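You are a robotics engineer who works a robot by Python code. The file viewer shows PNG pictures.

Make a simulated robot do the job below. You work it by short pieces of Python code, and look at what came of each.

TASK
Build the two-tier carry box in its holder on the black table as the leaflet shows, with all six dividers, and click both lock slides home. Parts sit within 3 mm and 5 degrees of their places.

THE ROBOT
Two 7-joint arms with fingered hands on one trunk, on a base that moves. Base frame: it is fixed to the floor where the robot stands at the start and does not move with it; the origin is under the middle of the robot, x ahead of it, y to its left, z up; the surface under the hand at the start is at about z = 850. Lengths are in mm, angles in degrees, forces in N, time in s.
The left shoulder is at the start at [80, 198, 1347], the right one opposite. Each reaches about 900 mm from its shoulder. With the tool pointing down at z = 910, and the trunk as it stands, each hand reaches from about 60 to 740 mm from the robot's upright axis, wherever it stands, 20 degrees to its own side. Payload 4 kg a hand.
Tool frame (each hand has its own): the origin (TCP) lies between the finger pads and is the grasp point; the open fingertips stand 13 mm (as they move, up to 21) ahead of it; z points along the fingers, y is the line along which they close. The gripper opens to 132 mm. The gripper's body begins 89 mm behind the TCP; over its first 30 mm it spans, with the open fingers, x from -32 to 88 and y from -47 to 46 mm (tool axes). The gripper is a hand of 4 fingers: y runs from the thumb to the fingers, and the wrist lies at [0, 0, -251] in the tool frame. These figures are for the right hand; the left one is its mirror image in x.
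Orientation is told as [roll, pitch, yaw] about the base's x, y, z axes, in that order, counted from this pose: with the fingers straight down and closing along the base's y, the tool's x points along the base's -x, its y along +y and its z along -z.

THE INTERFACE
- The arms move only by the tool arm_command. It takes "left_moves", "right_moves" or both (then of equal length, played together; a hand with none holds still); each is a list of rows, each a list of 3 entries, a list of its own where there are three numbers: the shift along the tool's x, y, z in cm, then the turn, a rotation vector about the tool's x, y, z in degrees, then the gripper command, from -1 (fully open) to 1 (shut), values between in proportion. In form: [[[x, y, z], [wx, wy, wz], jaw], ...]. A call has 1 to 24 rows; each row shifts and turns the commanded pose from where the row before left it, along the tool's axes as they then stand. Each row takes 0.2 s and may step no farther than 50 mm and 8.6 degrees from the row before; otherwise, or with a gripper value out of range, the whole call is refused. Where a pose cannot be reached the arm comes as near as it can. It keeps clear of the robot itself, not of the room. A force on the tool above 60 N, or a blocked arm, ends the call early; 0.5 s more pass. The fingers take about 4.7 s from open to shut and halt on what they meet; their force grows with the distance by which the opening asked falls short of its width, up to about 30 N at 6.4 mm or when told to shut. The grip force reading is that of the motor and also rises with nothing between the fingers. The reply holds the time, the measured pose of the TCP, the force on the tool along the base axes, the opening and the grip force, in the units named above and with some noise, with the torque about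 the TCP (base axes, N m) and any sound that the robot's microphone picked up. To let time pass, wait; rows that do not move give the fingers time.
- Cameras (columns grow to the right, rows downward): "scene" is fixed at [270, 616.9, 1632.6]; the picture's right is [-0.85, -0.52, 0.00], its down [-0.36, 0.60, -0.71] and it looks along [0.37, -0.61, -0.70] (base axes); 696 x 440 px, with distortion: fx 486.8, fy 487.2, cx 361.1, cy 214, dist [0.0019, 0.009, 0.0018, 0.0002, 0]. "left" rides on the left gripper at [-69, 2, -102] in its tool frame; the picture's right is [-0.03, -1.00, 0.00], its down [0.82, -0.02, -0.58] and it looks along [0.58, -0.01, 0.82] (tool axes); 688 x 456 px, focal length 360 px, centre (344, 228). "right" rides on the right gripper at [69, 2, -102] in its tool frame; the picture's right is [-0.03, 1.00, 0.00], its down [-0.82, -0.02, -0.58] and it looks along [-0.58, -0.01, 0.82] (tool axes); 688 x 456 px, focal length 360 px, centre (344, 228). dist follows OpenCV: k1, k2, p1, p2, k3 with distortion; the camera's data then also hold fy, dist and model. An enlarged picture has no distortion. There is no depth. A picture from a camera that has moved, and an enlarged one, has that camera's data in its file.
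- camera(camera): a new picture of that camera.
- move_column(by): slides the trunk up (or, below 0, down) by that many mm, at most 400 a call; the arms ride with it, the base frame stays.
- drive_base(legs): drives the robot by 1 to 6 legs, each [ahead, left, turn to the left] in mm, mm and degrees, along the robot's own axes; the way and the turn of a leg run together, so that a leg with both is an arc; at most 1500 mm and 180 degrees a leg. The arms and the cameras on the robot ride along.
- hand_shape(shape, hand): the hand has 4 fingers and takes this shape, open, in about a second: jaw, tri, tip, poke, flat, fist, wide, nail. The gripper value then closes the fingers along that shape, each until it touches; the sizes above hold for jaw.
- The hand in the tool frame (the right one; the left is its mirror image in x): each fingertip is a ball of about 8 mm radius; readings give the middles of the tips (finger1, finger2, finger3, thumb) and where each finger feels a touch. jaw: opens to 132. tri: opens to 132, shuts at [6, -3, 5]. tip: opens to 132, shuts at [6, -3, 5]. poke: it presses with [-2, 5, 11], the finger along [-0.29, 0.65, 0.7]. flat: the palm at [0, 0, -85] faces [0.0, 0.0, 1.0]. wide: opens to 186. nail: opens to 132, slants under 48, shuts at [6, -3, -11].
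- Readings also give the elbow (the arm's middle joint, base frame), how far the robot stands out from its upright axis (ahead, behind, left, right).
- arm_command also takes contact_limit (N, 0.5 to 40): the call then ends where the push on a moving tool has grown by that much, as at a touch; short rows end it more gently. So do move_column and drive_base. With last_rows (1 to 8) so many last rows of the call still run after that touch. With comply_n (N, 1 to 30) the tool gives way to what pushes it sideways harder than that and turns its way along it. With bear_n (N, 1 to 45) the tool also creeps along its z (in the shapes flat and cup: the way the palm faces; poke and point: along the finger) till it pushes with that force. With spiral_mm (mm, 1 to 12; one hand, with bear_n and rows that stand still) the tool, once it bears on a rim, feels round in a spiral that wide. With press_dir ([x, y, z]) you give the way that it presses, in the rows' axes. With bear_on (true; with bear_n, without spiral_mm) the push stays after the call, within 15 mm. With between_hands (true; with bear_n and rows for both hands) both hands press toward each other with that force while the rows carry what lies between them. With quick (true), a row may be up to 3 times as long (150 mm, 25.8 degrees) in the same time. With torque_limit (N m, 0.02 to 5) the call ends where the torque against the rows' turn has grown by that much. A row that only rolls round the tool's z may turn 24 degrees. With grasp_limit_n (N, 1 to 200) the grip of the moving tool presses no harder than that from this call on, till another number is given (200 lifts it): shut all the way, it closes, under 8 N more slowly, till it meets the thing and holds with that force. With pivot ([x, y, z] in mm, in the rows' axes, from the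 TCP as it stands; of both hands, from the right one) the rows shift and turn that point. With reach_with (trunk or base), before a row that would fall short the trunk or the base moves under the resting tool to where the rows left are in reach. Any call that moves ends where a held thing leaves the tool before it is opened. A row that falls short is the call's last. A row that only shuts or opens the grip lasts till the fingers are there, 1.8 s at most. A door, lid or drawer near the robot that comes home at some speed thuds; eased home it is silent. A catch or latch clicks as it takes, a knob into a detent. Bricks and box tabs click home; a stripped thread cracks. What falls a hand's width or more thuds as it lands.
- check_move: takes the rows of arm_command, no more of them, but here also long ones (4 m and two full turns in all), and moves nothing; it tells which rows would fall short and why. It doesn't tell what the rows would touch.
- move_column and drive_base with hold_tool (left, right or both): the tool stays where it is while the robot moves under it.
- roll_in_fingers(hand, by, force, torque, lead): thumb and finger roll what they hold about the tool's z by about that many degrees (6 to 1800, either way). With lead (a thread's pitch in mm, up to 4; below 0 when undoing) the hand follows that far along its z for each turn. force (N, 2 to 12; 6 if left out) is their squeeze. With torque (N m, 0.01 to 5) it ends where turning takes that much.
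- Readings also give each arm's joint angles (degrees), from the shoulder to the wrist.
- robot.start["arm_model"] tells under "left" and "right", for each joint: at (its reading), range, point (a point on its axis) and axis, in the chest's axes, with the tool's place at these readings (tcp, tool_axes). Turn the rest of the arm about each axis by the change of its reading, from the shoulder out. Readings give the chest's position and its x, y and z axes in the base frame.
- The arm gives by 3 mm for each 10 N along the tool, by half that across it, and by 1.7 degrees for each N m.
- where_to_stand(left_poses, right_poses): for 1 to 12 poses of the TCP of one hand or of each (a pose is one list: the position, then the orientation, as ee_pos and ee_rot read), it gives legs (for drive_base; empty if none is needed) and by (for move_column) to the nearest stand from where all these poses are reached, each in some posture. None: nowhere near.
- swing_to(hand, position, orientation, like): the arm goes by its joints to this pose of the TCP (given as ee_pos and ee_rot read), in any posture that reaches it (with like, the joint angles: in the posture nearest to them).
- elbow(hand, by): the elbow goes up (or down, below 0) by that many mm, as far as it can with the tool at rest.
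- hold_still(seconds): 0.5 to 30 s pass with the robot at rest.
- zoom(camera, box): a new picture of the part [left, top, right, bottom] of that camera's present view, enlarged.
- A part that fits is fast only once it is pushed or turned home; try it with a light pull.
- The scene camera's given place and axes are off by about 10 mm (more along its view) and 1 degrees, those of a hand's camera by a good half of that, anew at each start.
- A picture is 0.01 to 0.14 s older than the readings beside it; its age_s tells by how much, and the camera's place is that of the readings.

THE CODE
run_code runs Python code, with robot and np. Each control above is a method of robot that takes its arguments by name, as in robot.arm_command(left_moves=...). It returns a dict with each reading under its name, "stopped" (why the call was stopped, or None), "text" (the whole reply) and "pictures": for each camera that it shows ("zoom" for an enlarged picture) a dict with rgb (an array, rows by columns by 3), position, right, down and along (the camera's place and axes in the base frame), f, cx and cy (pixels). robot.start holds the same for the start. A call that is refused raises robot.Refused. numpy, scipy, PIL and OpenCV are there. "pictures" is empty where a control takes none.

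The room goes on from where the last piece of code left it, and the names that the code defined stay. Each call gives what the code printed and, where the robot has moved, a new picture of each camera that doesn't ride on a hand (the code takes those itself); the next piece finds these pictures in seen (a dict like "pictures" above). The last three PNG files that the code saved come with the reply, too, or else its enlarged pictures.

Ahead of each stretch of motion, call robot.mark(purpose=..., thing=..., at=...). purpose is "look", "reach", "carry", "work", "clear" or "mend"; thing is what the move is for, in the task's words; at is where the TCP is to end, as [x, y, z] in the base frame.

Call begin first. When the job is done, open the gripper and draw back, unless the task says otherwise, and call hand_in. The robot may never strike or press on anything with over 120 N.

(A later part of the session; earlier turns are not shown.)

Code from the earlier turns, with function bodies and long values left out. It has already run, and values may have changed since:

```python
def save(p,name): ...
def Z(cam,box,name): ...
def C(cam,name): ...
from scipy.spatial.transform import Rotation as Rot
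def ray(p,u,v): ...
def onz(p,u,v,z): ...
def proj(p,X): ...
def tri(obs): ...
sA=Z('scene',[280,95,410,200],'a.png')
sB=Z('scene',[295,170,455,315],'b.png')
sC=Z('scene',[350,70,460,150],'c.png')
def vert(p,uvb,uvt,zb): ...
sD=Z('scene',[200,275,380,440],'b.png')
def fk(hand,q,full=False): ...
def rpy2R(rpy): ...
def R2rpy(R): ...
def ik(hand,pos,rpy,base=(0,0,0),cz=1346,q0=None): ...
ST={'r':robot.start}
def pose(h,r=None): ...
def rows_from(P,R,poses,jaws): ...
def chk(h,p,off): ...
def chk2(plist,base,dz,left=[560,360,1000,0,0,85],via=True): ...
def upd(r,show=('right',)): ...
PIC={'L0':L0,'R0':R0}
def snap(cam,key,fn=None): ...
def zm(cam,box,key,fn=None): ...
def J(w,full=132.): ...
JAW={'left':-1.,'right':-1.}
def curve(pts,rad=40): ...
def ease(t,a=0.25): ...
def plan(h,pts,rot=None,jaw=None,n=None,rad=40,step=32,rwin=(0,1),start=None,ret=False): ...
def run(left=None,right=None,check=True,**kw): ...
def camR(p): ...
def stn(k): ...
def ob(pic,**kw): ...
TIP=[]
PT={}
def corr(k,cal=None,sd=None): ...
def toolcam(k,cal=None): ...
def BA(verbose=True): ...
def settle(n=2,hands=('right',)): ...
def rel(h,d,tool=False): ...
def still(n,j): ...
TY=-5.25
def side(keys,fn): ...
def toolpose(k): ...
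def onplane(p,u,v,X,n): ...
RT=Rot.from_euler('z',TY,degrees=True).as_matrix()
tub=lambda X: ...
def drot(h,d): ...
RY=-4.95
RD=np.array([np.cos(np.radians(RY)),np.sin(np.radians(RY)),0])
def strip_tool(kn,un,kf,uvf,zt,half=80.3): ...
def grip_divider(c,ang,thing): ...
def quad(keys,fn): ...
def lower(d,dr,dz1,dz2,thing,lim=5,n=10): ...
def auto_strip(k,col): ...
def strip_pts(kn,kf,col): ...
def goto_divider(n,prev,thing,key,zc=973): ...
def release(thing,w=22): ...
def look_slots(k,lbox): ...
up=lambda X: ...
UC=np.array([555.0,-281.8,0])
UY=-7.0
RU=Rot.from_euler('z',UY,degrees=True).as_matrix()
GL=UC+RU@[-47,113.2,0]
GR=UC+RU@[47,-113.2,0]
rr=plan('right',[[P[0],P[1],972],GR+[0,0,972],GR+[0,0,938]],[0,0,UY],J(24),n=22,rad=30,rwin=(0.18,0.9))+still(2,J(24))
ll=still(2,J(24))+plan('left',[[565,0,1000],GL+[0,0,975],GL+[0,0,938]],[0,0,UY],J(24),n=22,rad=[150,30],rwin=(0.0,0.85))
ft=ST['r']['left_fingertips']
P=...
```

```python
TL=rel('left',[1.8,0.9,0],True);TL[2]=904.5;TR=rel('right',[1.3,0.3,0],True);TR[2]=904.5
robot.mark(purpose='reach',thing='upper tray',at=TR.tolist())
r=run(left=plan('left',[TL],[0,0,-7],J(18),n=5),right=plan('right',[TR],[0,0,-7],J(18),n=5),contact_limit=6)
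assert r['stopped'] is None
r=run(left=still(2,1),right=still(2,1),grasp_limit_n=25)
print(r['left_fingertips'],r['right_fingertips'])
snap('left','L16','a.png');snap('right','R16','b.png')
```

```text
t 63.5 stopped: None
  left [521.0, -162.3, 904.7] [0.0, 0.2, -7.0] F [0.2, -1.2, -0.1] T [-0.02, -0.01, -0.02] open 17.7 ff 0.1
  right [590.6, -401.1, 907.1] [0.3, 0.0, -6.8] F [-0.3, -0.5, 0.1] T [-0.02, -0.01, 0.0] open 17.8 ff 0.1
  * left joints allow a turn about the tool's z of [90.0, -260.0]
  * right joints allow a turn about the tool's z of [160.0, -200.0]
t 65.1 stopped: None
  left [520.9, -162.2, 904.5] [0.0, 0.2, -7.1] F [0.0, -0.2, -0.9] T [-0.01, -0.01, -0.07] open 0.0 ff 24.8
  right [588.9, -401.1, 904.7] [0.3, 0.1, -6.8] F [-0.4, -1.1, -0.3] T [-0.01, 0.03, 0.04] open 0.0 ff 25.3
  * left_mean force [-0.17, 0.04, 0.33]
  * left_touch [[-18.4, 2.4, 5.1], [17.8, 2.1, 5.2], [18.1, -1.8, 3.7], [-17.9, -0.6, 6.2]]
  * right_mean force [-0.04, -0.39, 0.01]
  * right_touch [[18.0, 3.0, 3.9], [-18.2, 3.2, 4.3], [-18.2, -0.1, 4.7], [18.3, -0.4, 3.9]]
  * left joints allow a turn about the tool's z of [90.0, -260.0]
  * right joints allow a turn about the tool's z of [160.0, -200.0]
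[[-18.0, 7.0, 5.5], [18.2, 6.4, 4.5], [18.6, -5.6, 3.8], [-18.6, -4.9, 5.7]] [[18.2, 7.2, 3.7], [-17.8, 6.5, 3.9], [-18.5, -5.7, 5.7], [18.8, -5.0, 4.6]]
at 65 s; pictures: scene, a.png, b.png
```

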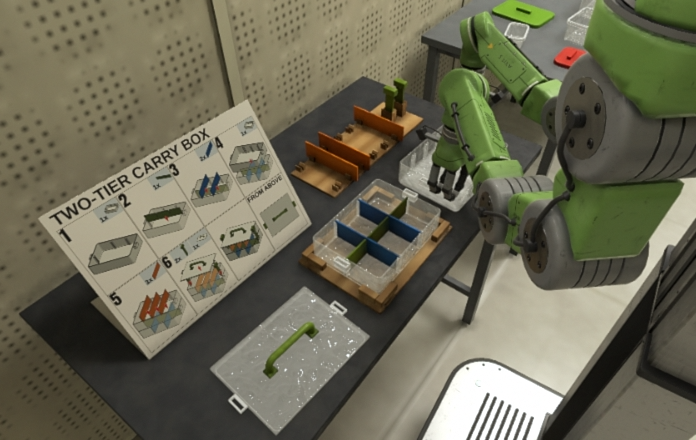

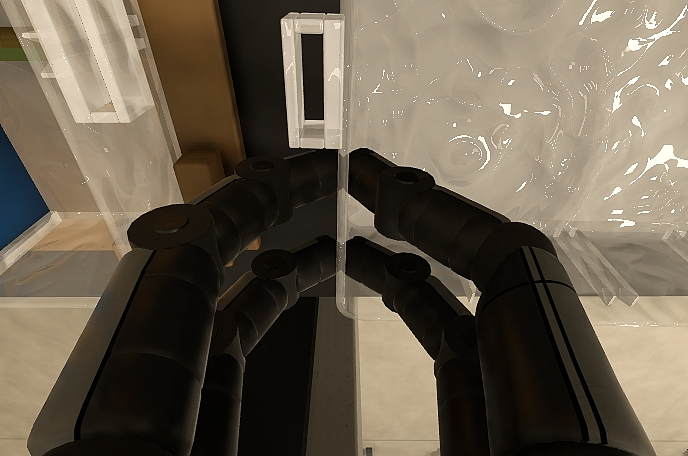

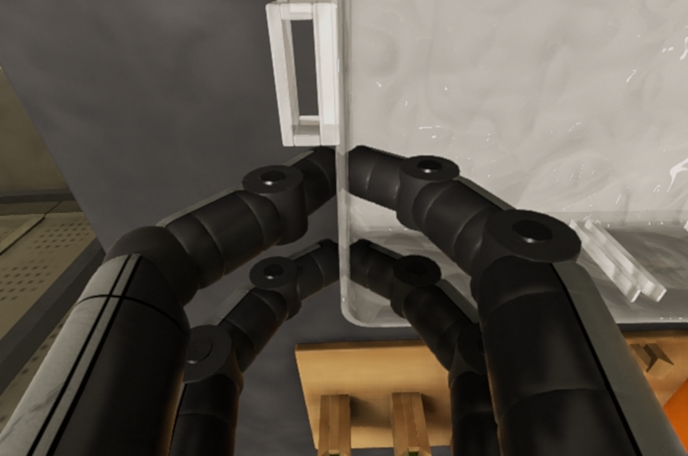

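```python
def plan2(C,pts,rotvec,n,rad=30,rwin=(0,1),starts=None):
    C=np.array(C,float)
    _,Ps,Rs=plan('right',pts,Rot.from_rotvec(rotvec,degrees=True).as_matrix(),n=n,rad=rad,rwin=rwin,start=(C,np.eye(3)),ret=True)
    out={};ends={}
    for h in('left','right'):
        P,R=starts[h] if starts else pose(h); seq=[(p+r@(P-C),r@R) for p,r in zip(Ps,Rs)]
        out[h]=rows_from(P,R,seq,[JAW[h]]*n); ends[h]=seq[-1]
    return out,ends
TC3=np.mean([PT[n] for n in 'l1 l2 r1 r2 n1 n2 n3 n4 f1 f2 f3 f4'.split()],0)+[1,0,0]; print(TC3); TC3[2]=0
C0=np.array([554.3,-281.9,904.5])
robot.mark(purpose='carry',thing='upper tray',at=(TC3+RT@[47,-113.2,965]).tolist())
rows,_=plan2(C0,[C0+[0,0,90],TC3+[0,0,994.5],TC3+[0,0,979]],[0,0,TY-UY],22,rad=[18,14],rwin=(0.3,0.9))
r=run(**rows)
snap('left','L17','a.png');snap('right','R17','b.png'); zm('scene',[295,145,465,305],'S_17','c.png')
```

```text
[592.7  17.1 909.4]
t 70.6 stopped: None
  left [554.2, 134.3, 977.7] [0.1, -0.2, -5.3] F [0.0, 2.0, -0.9] T [-0.01, -0.03, 0.03] open 0.0 ff 25.0
  right [631.6, -99.2, 980.1] [0.3, -0.2, -5.0] F [0.5, -2.4, -0.9] T [0.0, 0.0, 0.1] open 0.0 ff 25.6
  * left_touch [[-17.6, 1.4, 5.3], [17.4, 1.9, 3.6], [18.5, -0.4, 4.1], [-17.9, -0.7, 4.1]]
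  * right_touch [[17.8, 2.0, 3.3], [-17.8, 2.2, 4.1], [-17.4, -0.4, 5.8], [19.3, -0.4, 4.9]]
  * left joints allow a turn about the tool's z of [40.0, -330.0]
  * right joints allow a turn about the tool's z of [130.0, -240.0]
at 71 s; pictures: scene, a.png, b.png, c.png
```

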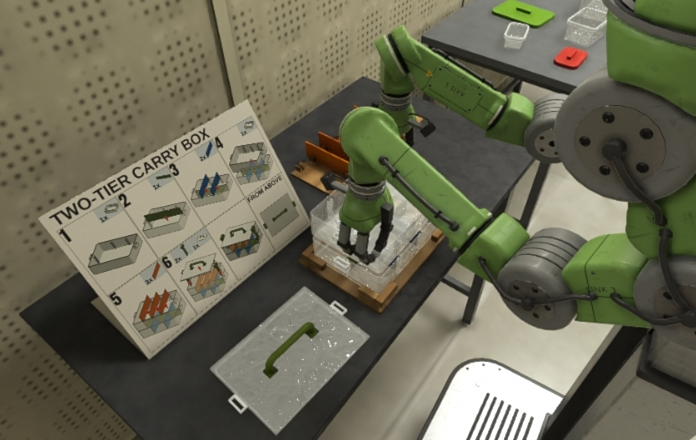

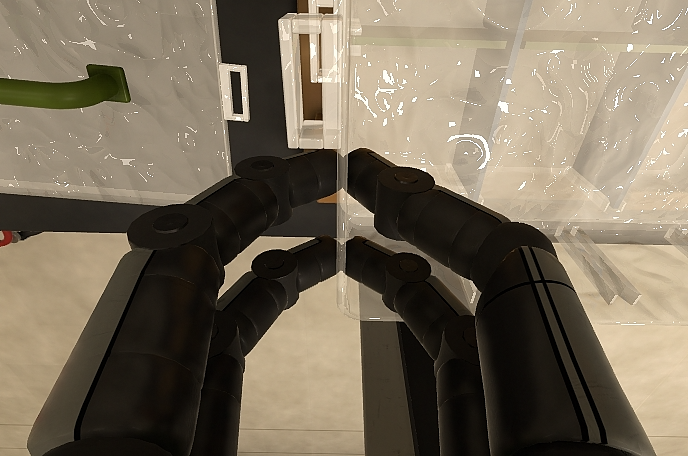

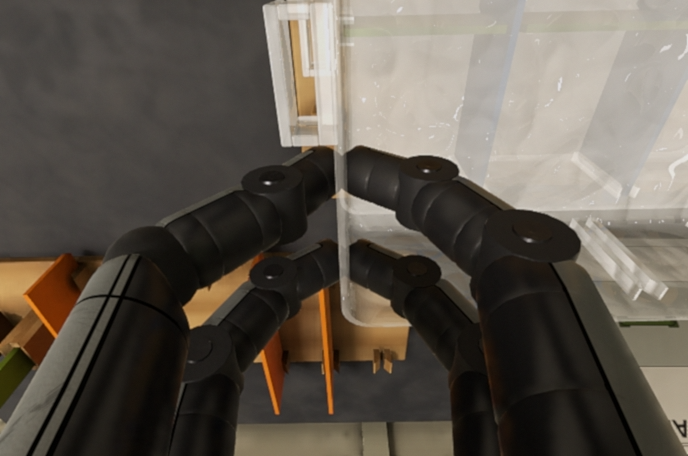

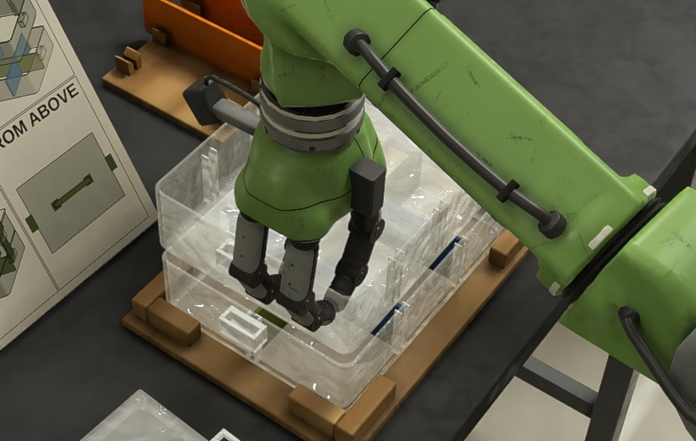

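```python
zm('left',[210,0,450,160],'L17_a','a.png');zm('right',[210,0,450,160],'R17_a','b.png')
zm('left',[0,40,260,140],'L17_b','c.png')
```

```text
at 71 s; pictures: a.png, b.png, c.png
```

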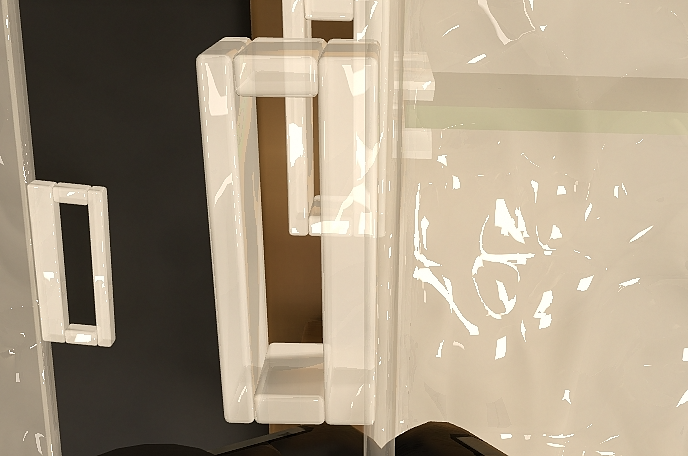

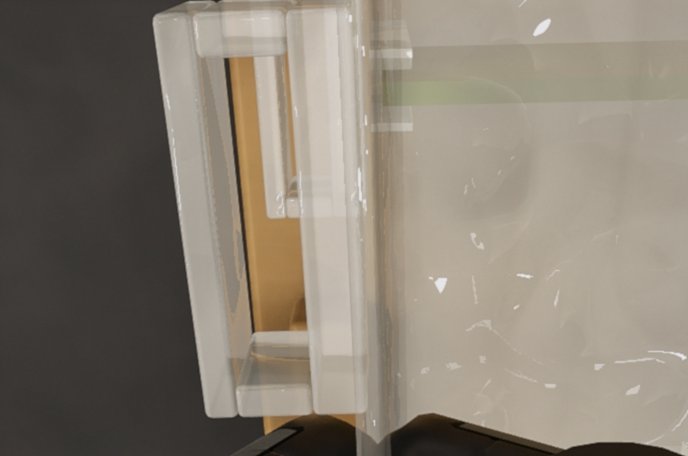

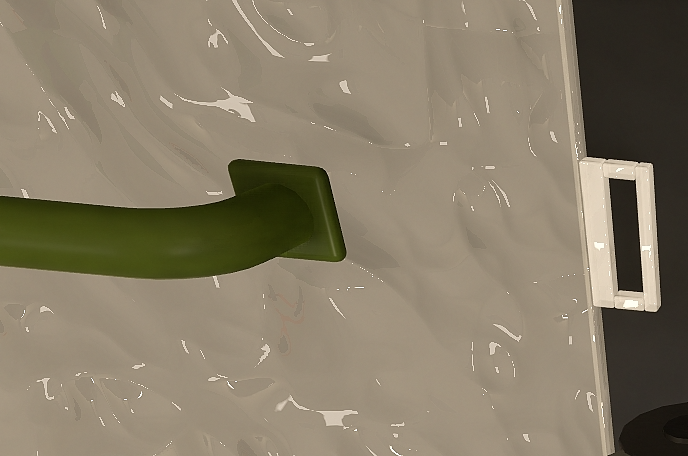

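```python
from scipy.optimize import brentq
def bylen(c,a,b,L,lo=850,hi=1040):
    z=brentq(lambda z:np.linalg.norm(onz(c,*a,z)-onz(c,*b,z))-L,lo,hi); return onz(c,*a,z),onz(c,*b,z)
zl=PT['lpA'][2]; print(zl)
for k,a,b,l,ribs in[('L17_a',(196,55),(225,422),(290,235),[(433,84),(432,154)]),('R17_a',(153,14),(206,417),(268,217),[(411,53),(413,127)])]:
    c=corr(k); A,B=bylen(c,a,b,31.8); print(k,'upper',tub(A),tub(B),'lower',tub(onz(c,*l,zl)),[tub(onz(c,*q,909.4)) for q in ribs])
```

```text
913.8514813829732
L17_a upper [ 14.7 127.9 984.7] [-17.1 127.7 984.7] lower [-15.6 126.5 913.9] [array([  5. , 105.1, 909.4]), array([ -4.4, 104.8, 909.4])]
R17_a upper [ -15.8 -127.2  988. ] [  16.  -127.1  988. ] lower [  15.2 -127.9  913.9] [array([  -5.5, -106.1,  909.4]), array([   4.1, -105.8,  909.4])]
at 71 s; pictures: none, as the robot has not moved
```

```python
C0=TC3+[0,0,925]
C1=C0+RT@[0.35,-0.7,-2]
r1,e=plan2(C0,[C1],RT@[0.5,0,-0.5],2)
r2,_=plan2(C1,[C1+[0,0,-18]],[0,0,0],8,starts=e)
robot.mark(purpose='carry',thing='upper tray',at=rel('right',[0,0,-14]).tolist())
r=run(**{h:r1[h]+r2[h] for h in r1},contact_limit=5)
zm('left',[210,0,450,160],'L18_a','a.png');zm('right',[210,0,450,160],'R18_a','b.png');zm('scene',[295,185,425,305],'S_18','c.png')
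```

```text
t 73.0 stopped: stopped in row 9 (right hand): the force on the tool changed by as much as was asked; the commanded pose now lies on the row's line, as far along as the tool got
  left [557.3, 134.8, 966.0] [0.5, 0.2, -5.6] F [-0.1, 2.5, -0.8] T [-0.01, 0.02, 0.02] open 0.0 ff 25.2
  right [631.9, -101.2, 965.7] [0.7, -0.1, -5.5] F [1.5, -2.4, -0.4] T [-0.05, 0.09, 0.06] open 0.0 ff 25.3
  * left_touch [[-18.7, 2.2, 4.3], [17.1, 1.7, 3.7], [17.7, -1.5, 3.6], [-18.7, -1.4, 3.7]]
  * right_touch [[17.8, 2.3, 3.7], [-18.4, 2.9, 4.0], [-18.3, -0.1, 5.4], [18.9, -1.0, 4.7]]
  * left joints allow a turn about the tool's z of [40.0, -330.0]
  * right joints allow a turn about the tool's z of [130.0, -240.0]
  * stopped in row 9 (right hand) the force on the tool changed by as much as was asked; the commanded pose now lies on the row's line, as far along as the tool got
at 73 s; pictures: scene, a.png, b.png, c.png
```

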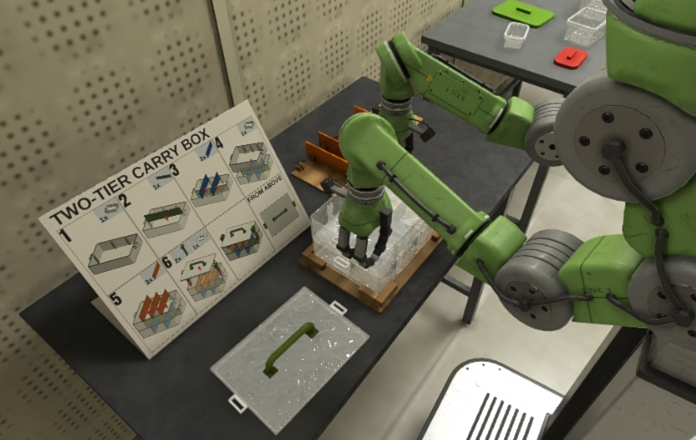

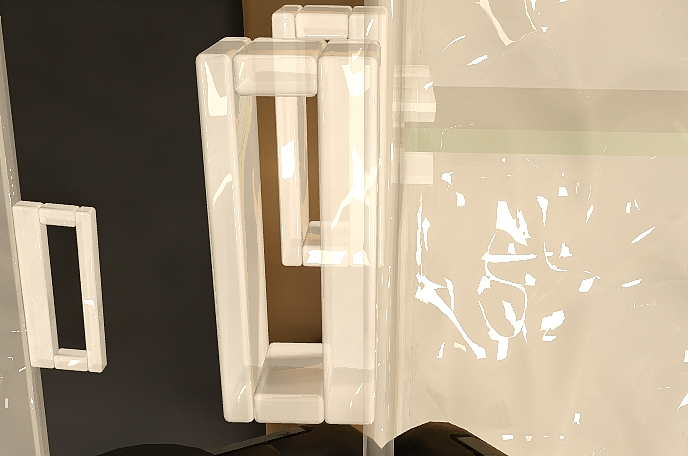

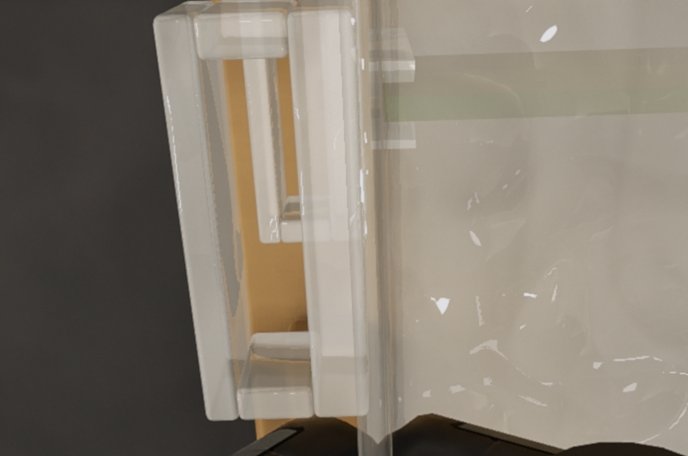

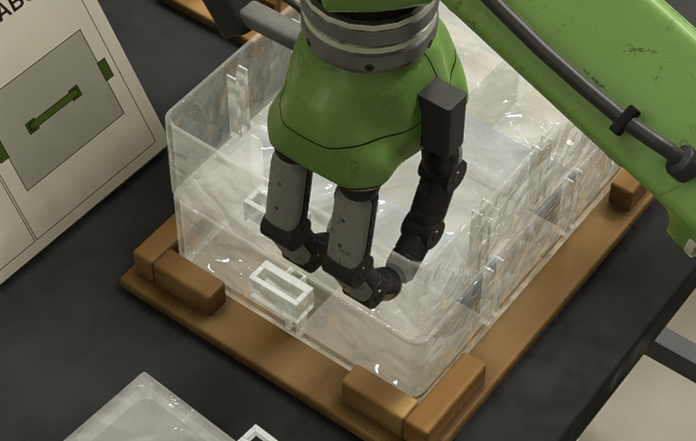

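```python
for k,a,b,l,ribs in[('L18_a',(196,55),(225,421),(283,265),[(436,103),(433,180)]),('R18_a',(154,17),(207,420),(261,242),[(414,65),(416,144)])]:
    c=corr(k); A,B=bylen(c,a,b,31.8); print(k,'upper',tub(A),tub(B),'lower',tub(onz(c,*l,zl)),[tub(onz(c,*q,909.4)) for q in ribs])
zm('scene',[300,200,350,265],'S_18b','a.png');zm('scene',[365,235,445,300],'S_18c','b.png')
```

```text
L18_a upper [ 16.7 127.8 973.3] [-15.1 127.9 973.3] lower [-15.6 127.3 913.9] [array([  5.4, 105.5, 909.4]), array([ -4.5, 105.5, 909.4])]
R18_a upper [ -16.3 -127.8  973.6] [  15.5 -127.9  973.6] lower [  14.4 -127.7  913.9] [array([  -6.1, -106.1,  909.4]), array([   3.3, -105.9,  909.4])]
at 73 s; pictures: a.png, b.png
```

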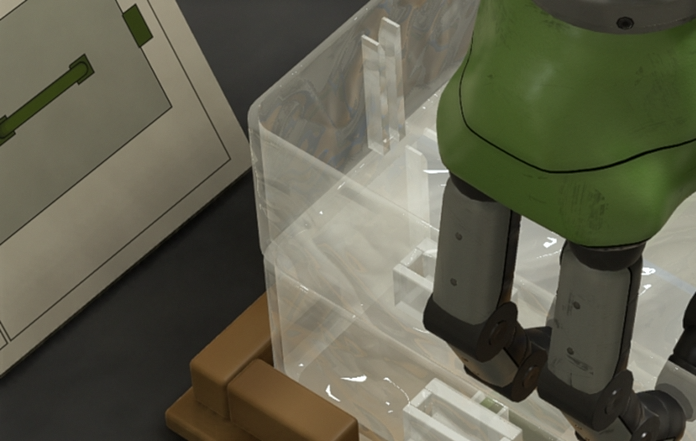

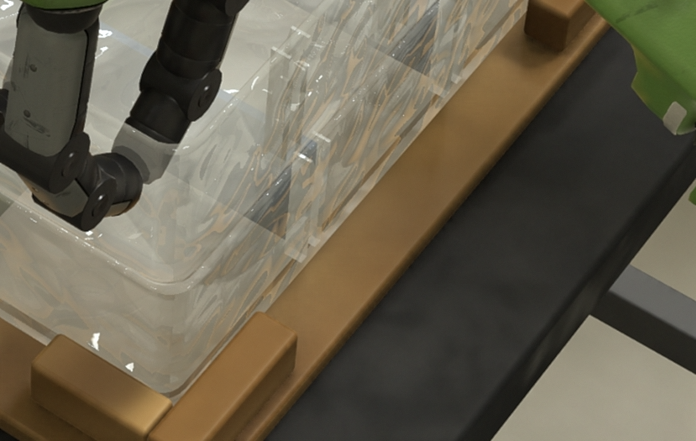

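```python
PIC['S_A']=sA;PIC['S_B']=sB;PIC['S_C']=sC;PIC['S_D']=sD
ob('S_A',b1n=(346,348),o1n=(400,299),o2n=(452,256),gn=(544,231),b2n=(549,171),o3n=(594,133),gf=(251,99),b2f=(338,80),o3f=(386,45))
ob('S_C',o3f=(67,197),o3n=(341,315))
ob('S_B',lpA=(222,273),lpB=(262,299)); ob('S_D',lidA=(468,69),lidB=(501,93))
BA(False)
# slide heads: centre of the top face
for a,b in [((268,101),(210,396)),((323,60),(87,391))]: print(tri([(corr('S_C'),*a),(corr('R2_a'),*b)]))
print({n:PT[n+'n']+80.4*RD for n in('o1','o2','o3')})
zm('scene',[372,72,422,122],'S_sl','a.png'); save(PIC['R3_d'],'b.png'); zm('right',[0,240,130,400],'R18_b','c.png')
```

```text
resid l2 L4_a [-5.1  1.1]
cost 53.731239812814174 rb 7.751074699453915
R [-0.1   0.01 -0.19  1.09 -2.81  3.12] +- [0.11 0.2  0.12 0.48 0.38 0.96]
L [ 0.1  -0.07  0.19  0.95 -1.   -2.48] +- [0.09 0.13 0.14 0.37 0.35 1.03]
S [-0.73  0.05 -0.41 -0.61  2.4  -2.89] +- [0.23 0.26 0.2  4.66 4.44 4.8 ]
(array([ 792.2, -384.1,  961. ]), [0.4598292135637994, 0.45982921356367407])
(array([ 787.9, -431.2,  961.1]), [0.4971682361390261, 0.49716823613920147])
{'o1': array([ 813.6, -132.6,  904.4]), 'o2': array([ 809.1, -182.2,  904.3]), 'o3': array([ 796.8, -331.2,  904.3])}
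at 73 s; pictures: a.png, b.png, c.png
```

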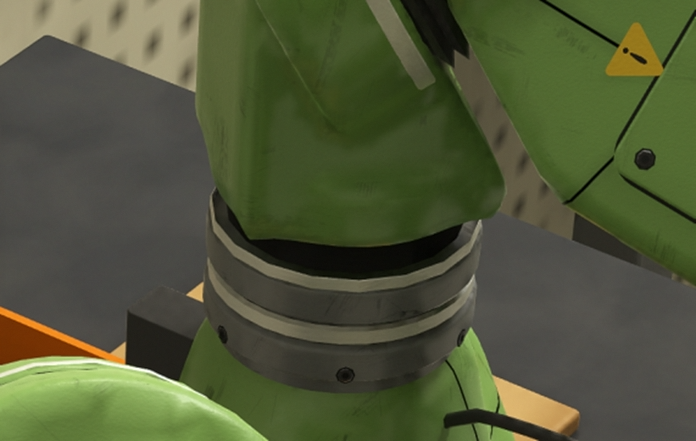

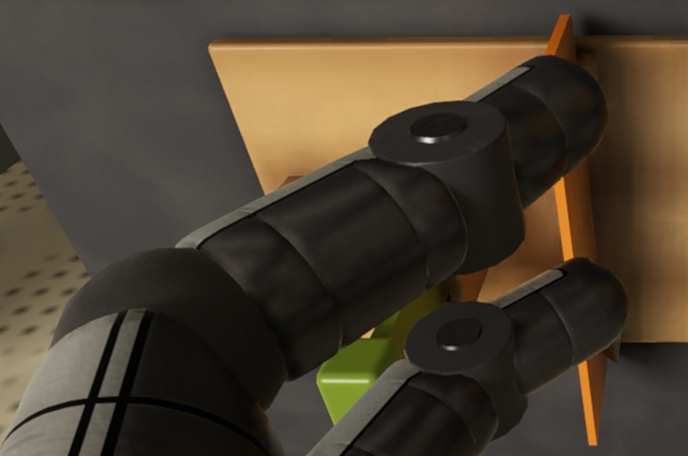

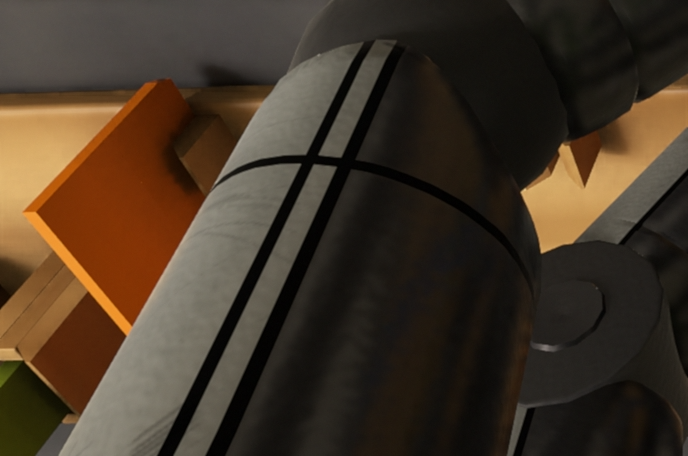

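```python
DC={n:PT[n+'n']+80.4*RD for n in('o1','o2','o3')}
robot.mark(purpose='clear',thing='upper tray',at=rel('right',[0,0,0]).tolist())
run(left=still(1,J(22)),right=still(1,J(22)))
zm('left',[210,0,450,160],'L19_a');zm('right',[210,0,450,160],'R19_a')
T=DC['o1']-24*RD
robot.mark(purpose='reach',thing='first orange divider',at=[T[0],T[1],898])
PL=pose('left')[0];PR=pose('right')[0]
rr=plan('right',[[PR[0],PR[1],1020],[T[0],T[1],1010],[T[0],T[1],928]],[0,0,RY],J(22),n=17,rad=[22,45],rwin=(0.2,0.9))
ll=plan('left',[[PL[0],PL[1],1025],[589,316,1055]],[0,0,81],[J(22)]*6+[-1]*11,n=17,rad=25,rwin=(0.24,1.0))
run(left=ll,right=rr)
snap('right','R20','a.png'); zm('right',[290,300,404,376],'R20_f');zm('right',[290,0,404,76],'R20_n'); quad(['R20_n','R20_f','L19_a','R19_a'],'b.png')
zm('left',[270,250,500,456],'L20_a','c.png')
```

```text
t 74.9 stopped: None
  left [555.7, 132.7, 965.9] [0.5, 0.2, -5.7] F [-0.3, -0.5, 0.3] T [-0.01, 0.01, -0.04] open 24.2 ff 0.0
  right [630.4, -101.7, 965.7] [0.8, -0.2, -5.6] F [-0.4, 0.4, 0.0] T [-0.02, -0.02, 0.01] open 24.1 ff 0.1
  * left_mean force [0.06, 0.7, 0.24]
  * right_mean force [0.05, -0.78, 0.31]
  * left joints allow a turn about the tool's z of [40.0, -330.0]
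  * right joints allow a turn about the tool's z of [130.0, -240.0]
t 78.8 stopped: None
  left [590.0, 318.2, 1054.7] [-0.3, 0.0, 80.9] F [-0.4, -0.7, 0.1] T [0.02, 0.02, -0.01] open 131.0 ff 0.0
  right [789.9, -130.0, 926.8] [-0.1, 0.0, -5.0] F [0.4, 0.6, -0.4] T [0.03, -0.01, -0.02] open 24.1 ff 0.1
  * left joints allow a turn about the tool's z of [80.0, -270.0]
  * right joints allow a turn about the tool's z of [110.0, -240.0]
at 79 s; pictures: scene, a.png, b.png, c.png
```

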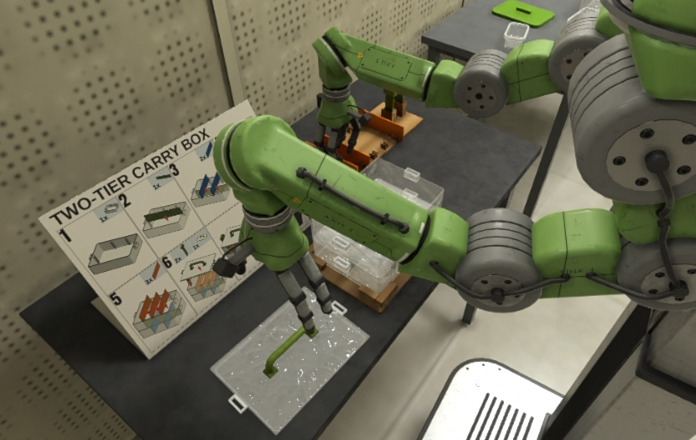

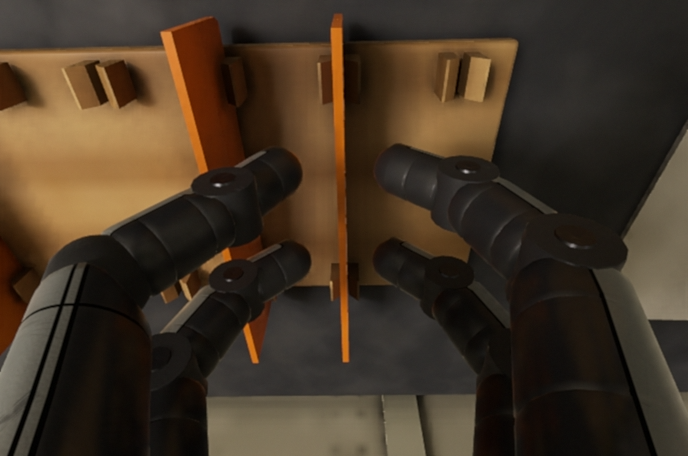

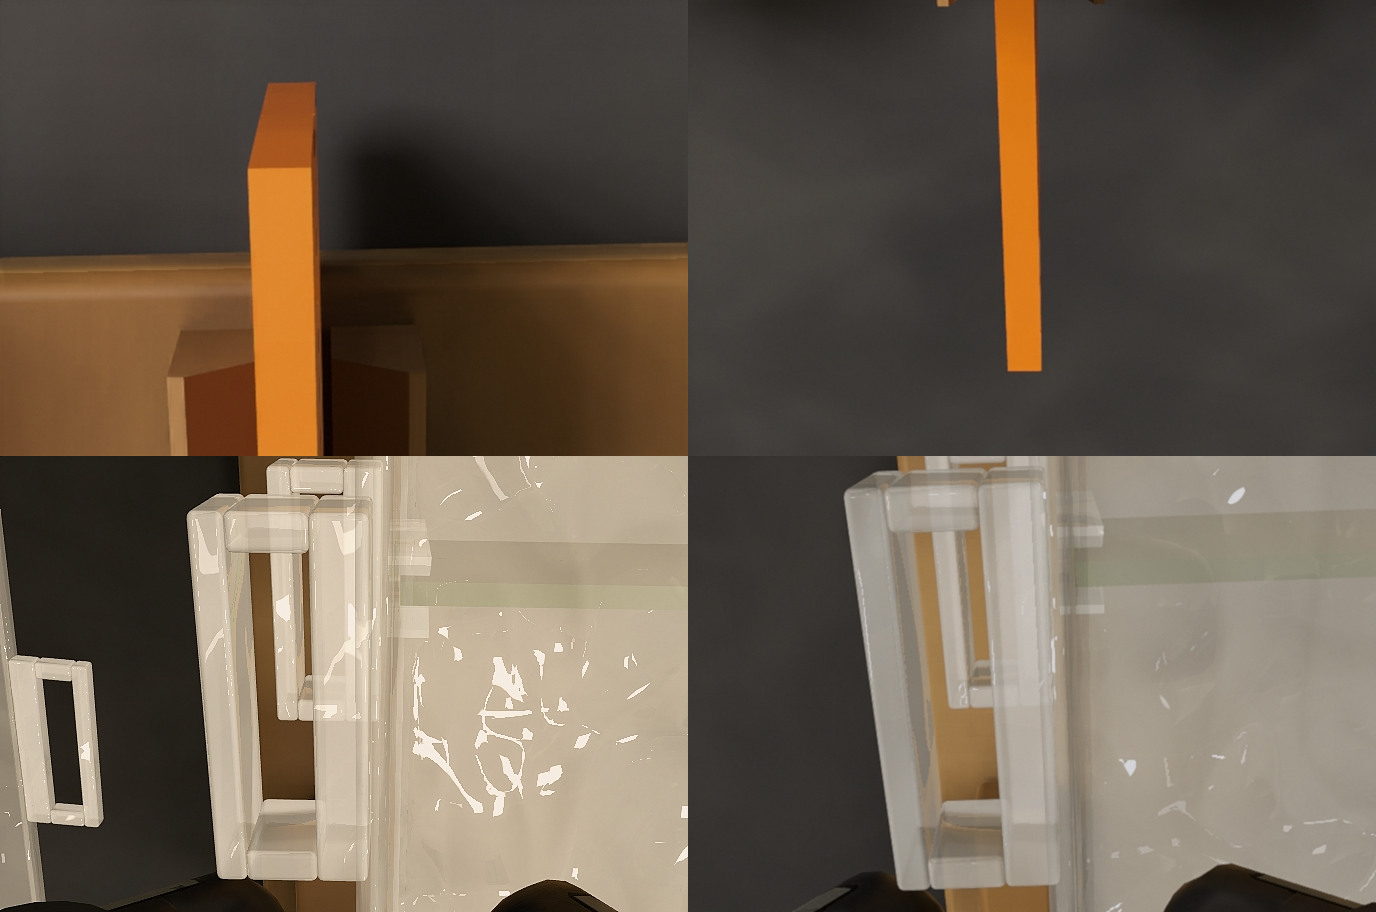

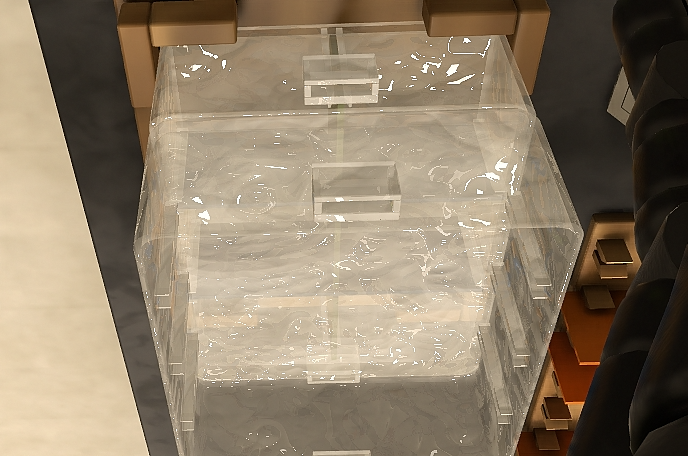

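```python
def ends_tool(kn,un,kf,uf,L=161.2):
    f=lambda z:np.linalg.norm(onz(toolcam(kn),*un,z)-onz(toolcam(kf),*uf,z))-L
    z=brentq(f,-40,80);A=onz(toolcam(kn),*un,z);B=onz(toolcam(kf),*uf,z);d=(A-B)/L
    y0=A[1]-d[1]/d[0]*A[0];ang=np.degrees(np.arctan2(d[1],d[0]))
    print('near',A,'far',B,'centre',(A+B)/2,'y0 %.2f ang %.2f'%(y0,ang)); return (A+B)/2,y0,ang
c,y0,ang=ends_tool('R20_n',(280,168),'R20_f',(336.5,371))
T=TC3+RT@[c[0]+0.3,-56-0.8,0]
P=pose('right')[0]
rp=[(np.array(p,float),rpy2R([0,0,-5])) for p in [[P[0],P[1],897],[P[0],P[1],1000],[P[0]-40,P[1]+15,1035],[T[0],T[1],1035],[T[0],T[1],958]]]
t=robot.check_move(right_moves=rows_from(*pose('right'),rp,[1]*5))['text'];print(t)
assert 'fall short' not in t
grip_divider([0,y0],ang,'first orange divider')
def carry_orange(T,thing,n=18):
    P=pose('right')[0]
    robot.mark(purpose='carry',thing=thing,at=[T[0],T[1],958])
    d=np.r_[(T-P)[:2],0];d/=np.linalg.norm(d)
    run(right=plan('right',[[P[0],P[1],985],np.r_[P[:2],1036]+d*35,[T[0],T[1],1036],[T[0],T[1],1018]],[0,0.3,TY+0.2],n=n,rad=[25,25,16],rwin=(0.3,0.9)))
carry_orange(T,'first orange divider')
def look_o(k,lbox,fv=355,sv=275):
    snap('right','R'+k,'a.png'); zm('left',lbox,'L'+k+'_b','b.png')
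    zm('right',[290,fv,404,fv+76],'R'+k+'_f');zm('right',[290,0,404,76],'R'+k+'_n'); zm('right',[290,sv,404,sv+76],'R'+k+'_s'); zm('right',[290,60,404,136],'R'+k+'_m')
    quad(['R'+k+s for s in('_n','_m','_s','_f')],'c.png')
look_o('21',[310,350,470,456])
```

```text
near [56.3  0.5 20.7] far [-104.9    0.2   20.7] centre [-24.3   0.3  20.7] y0 0.37 ang 0.12
every row is in reach
right fingertips at the last pose, as now bent (base frame): [[548.0, -17.0, 954.0], [584.0, -20.0, 954.0], [580.0, -58.0, 954.0], [543.0, -55.0, 954.0]]
t 81.6 stopped: None
  right [791.5, -130.8, 897.7] [-0.1, 0.0, -5.0] F [0.1, 0.7, 0.4] T [0.04, 0.03, 0.02] open 0.0 ff 24.6
  * left_mean force [0.15, -0.26, -0.39]
  * right_mean force [0.28, 0.28, 0.02]
  * right_touch [[17.8, 3.3, 5.2], [-18.4, 1.7, 4.3], [-18.2, -0.6, 4.8], [18.1, 0.4, 5.1]]
  * right joints allow a turn about the tool's z of [100.0, -240.0]
t 85.5 stopped: None
  right [561.8, -37.4, 1017.5] [0.0, 0.3, -5.1] F [0.0, 0.4, -0.3] T [0.01, 0.01, 0.0] open 0.0 ff 25.1
  * right_touch [[19.4, 2.9, 5.1], [-17.9, 1.1, 4.0], [-19.0, -0.8, 3.3], [17.5, -0.1, 5.0]]
  * right joints allow a turn about the tool's z of [120.0, -240.0]
at 86 s; pictures: scene, a.png, b.png, c.png
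```

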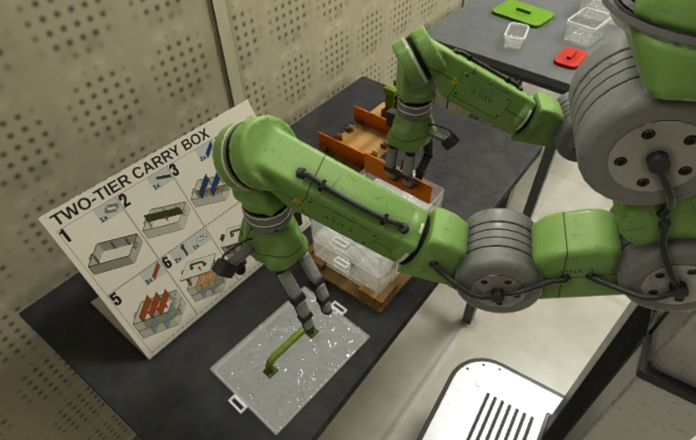

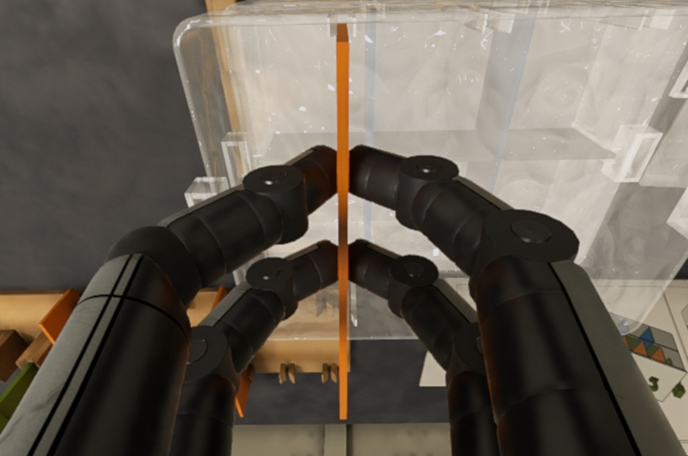

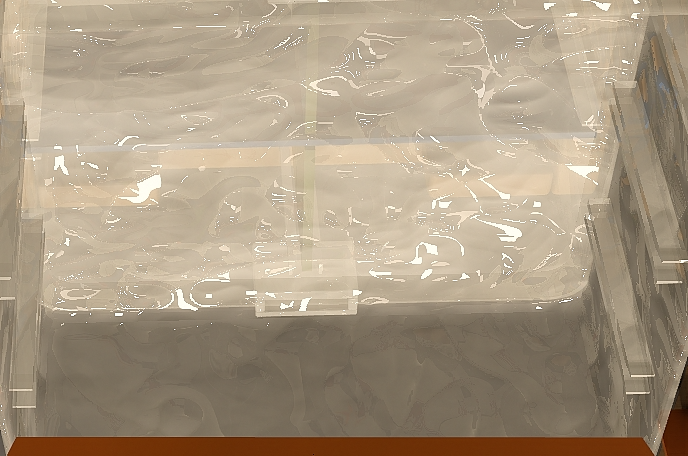

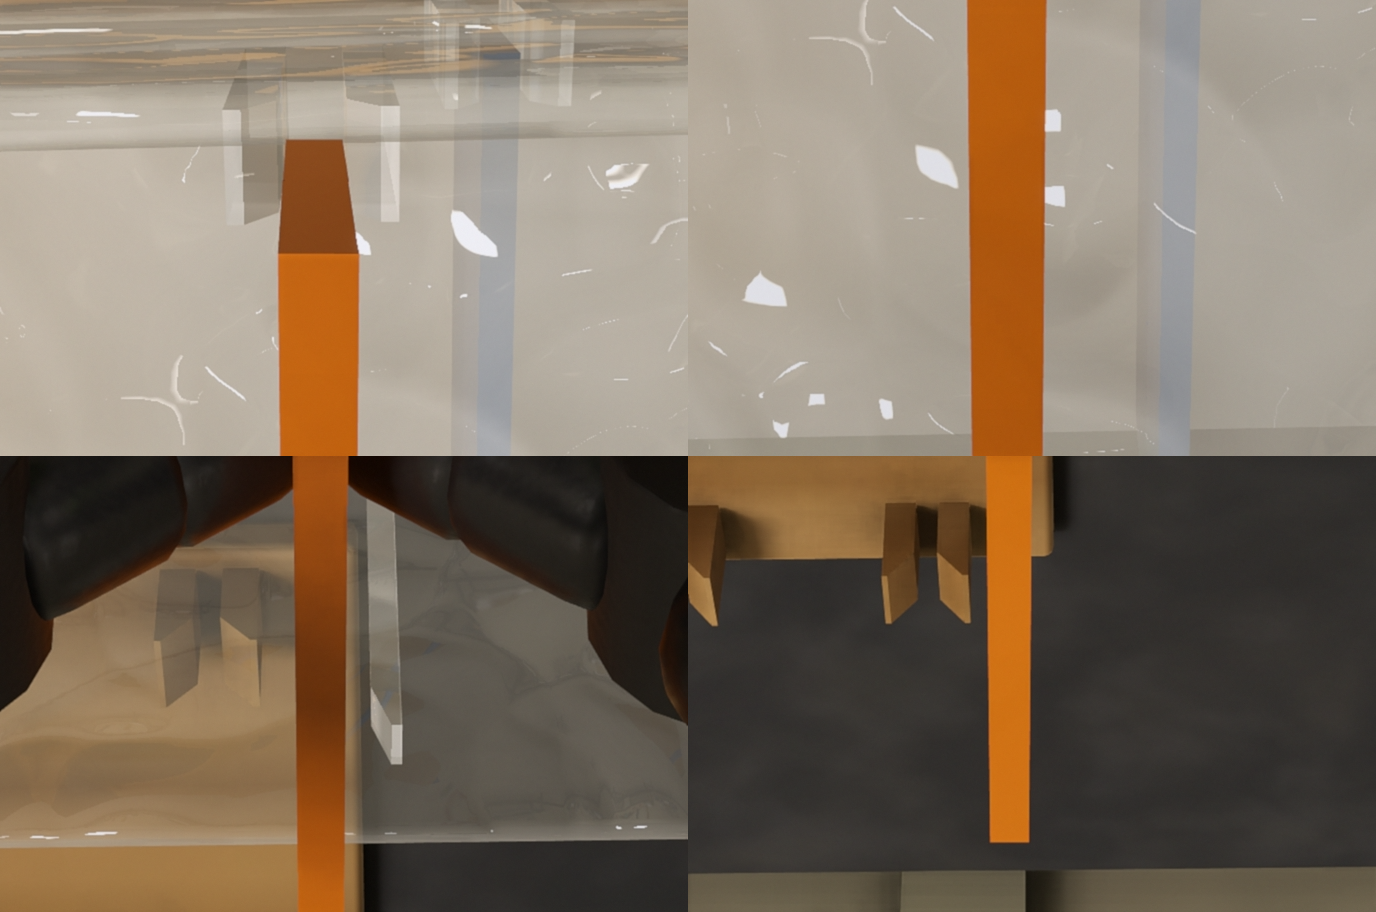

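```python
def align(k,nt,nb,ft_,nslot,frib,fside):
    c,y0,ang=ends_tool(k+'_n',nt,k+'_f',ft_)
    A=onz(toolcam(k+'_n'),*nt,c[2]); Bm=onz(toolcam(k+'_n'),*nb,c[2]+44)
    tilt=(Bm[1]-A[1])/44; pit=(Bm[0]-A[0])/44
    f=lambda z:onz(toolcam(k+'_n'),*nslot,z)[0]-onz(toolcam(k+'_s'),*frib,z)[0]-152.6
    z=brentq(f,0,100); N=onz(toolcam(k+'_n'),*nslot,z);F=onz(toolcam(k+'_s'),*frib,z)-[0,4.65*fside,0]
    sl=(N[1]-F[1])/152.6; ys=N[1]-sl*N[0]
    print('bottom near',Bm,'tilt %.2f pitch %.2f'%(np.degrees(tilt),np.degrees(pit)),'slots',N,F,'centre',(N+F)/2,'ys %.2f ang %.2f'%(ys,np.degrees(sl)))
    print('near gap: wall at %.1f, end at %.1f'%(N[0]+6,Bm[0]))
    print('=> dx %.2f dy %.2f dyaw %.2f droll %.2f'%(Bm[0]-(N[0]+4.3),ys-y0-tilt*(-c[2]),ang-np.degrees(sl),-np.degrees(tilt)))
align('R21',(319,254),(314.5,140),(321.5,386),(312.5,222.5),(396.5,269),1)
c=corr('L21_b');print([tub(onz(c,*uv,967.5)) for uv in[(35,390),(36,407),(631,376),(626,393)]],[tub(onplane(c,*uv,TC3+RT@[0,-55,0],RT[:,1])) for uv in[(16,437),(642,437)]])
```

```text
near [ 57.1   2.5 -10.9] far [-104.1   -1.1  -10.9] centre [-23.5   0.7 -10.9] y0 1.22 ang 1.28
bottom near [56.2  2.1 33.1] tilt -0.54 pitch -1.10 slots [50.5  1.7 47.6] [-102.1    1.7   47.6] centre [-25.8   1.7  47.6] ys 1.73 ang 0.02
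near gap: wall at 56.5, end at 56.2
=> dx 1.48 dy 0.61 dyaw 1.27 droll 0.54
[array([-75.5, -51.2, 967.5]), array([-76.1, -60.5, 967.5]), array([ 78. , -53.1, 967.5]), array([ 77.9, -62.4, 967.5])] [array([-80.3, -55. , 977. ]), array([ 77.5, -55. , 981.2])]
at 86 s; pictures: none, as the robot has not moved
```

```python
r=lower([2.3,0.5],[0.5,0.8,1.27],2,60,'first orange divider')
snap('right','R22','a.png'); zm('left',[290,330,480,456],'L22_b','b.png')
```

```text
t 89.3 stopped: stopped in row 12 (right hand): the force on the tool changed by as much as was asked; the commanded pose now lies on the row's line, as far along as the tool got
  right [565.0, -36.0, 961.6] [0.6, 1.0, -3.5] F [0.1, -0.1, 0.6] T [0.02, -0.03, 0.0] open 0.0 ff 24.7
  * right_touch [[18.5, 3.1, 5.1], [-18.4, 1.1, 4.0], [-19.3, -1.4, 3.7], [18.0, 0.3, 5.4]]
  * right joints allow a turn about the tool's z of [120.0, -250.0]
  * stopped in row 12 (right hand) the force on the tool changed by as much as was asked; the commanded pose now lies on the row's line, as far along as the tool got
at 89 s; pictures: scene, a.png, b.png
```

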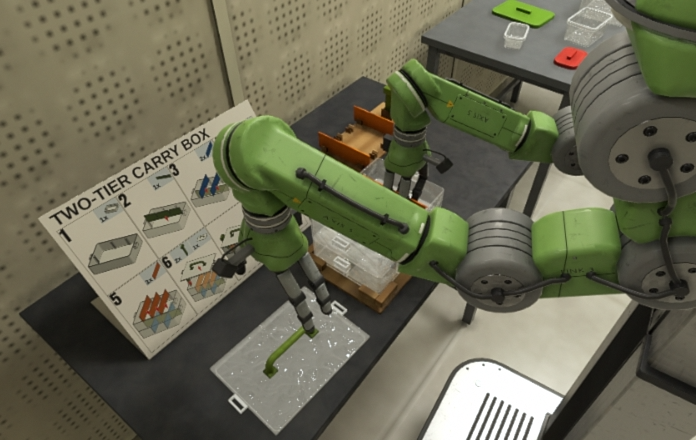

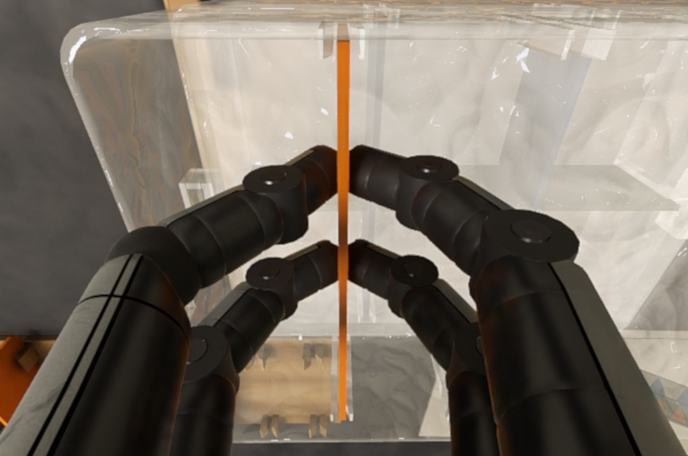

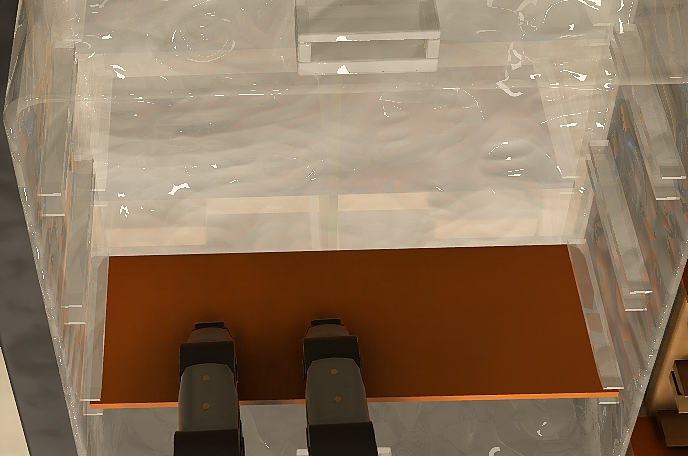

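```python
def goto_o(n,off,thing,key,fv=300):
    T=DC[n]-off*RD
    robot.mark(purpose='reach',thing=thing,at=[T[0],T[1],898])
    P=pose('right')[0]
    run(right=plan('right',[[P[0],P[1],1020],[T[0],T[1],1010],[T[0],T[1],928]],[0,0,RY],J(22),n=17,rad=[22,45],rwin=(0.2,0.9)))
    snap('right',key,'a.png'); zm('right',[290,fv,404,fv+76],key+'_f');zm('right',[290,0,404,76],key+'_n'); side([key+'_n',key+'_f'],'b.png')
release('first orange divider')
goto_o('o2',24,'second orange divider','R23')
zm('left',[290,330,480,456],'L23_b','c.png')
```

```text
t 90.6 stopped: None
  right [564.6, -36.1, 961.2] [0.5, 1.0, -3.5] F [0.4, -0.6, -0.8] T [0.03, -0.02, 0.01] open 22.9 ff 0.1
  * left_mean force [0.01, -0.17, -0.11]
  * right_mean force [0.15, -0.52, 0.95]
  * right joints allow a turn about the tool's z of [120.0, -250.0]
t 94.3 stopped: None
  right [785.5, -181.5, 926.5] [0.2, 0.3, -5.0] F [0.2, 0.1, -0.4] T [-0.02, -0.03, 0.03] open 22.9 ff 0.1
  * right joints allow a turn about the tool's z of [110.0, -240.0]
at 94 s; pictures: scene, a.png, b.png, c.png
```

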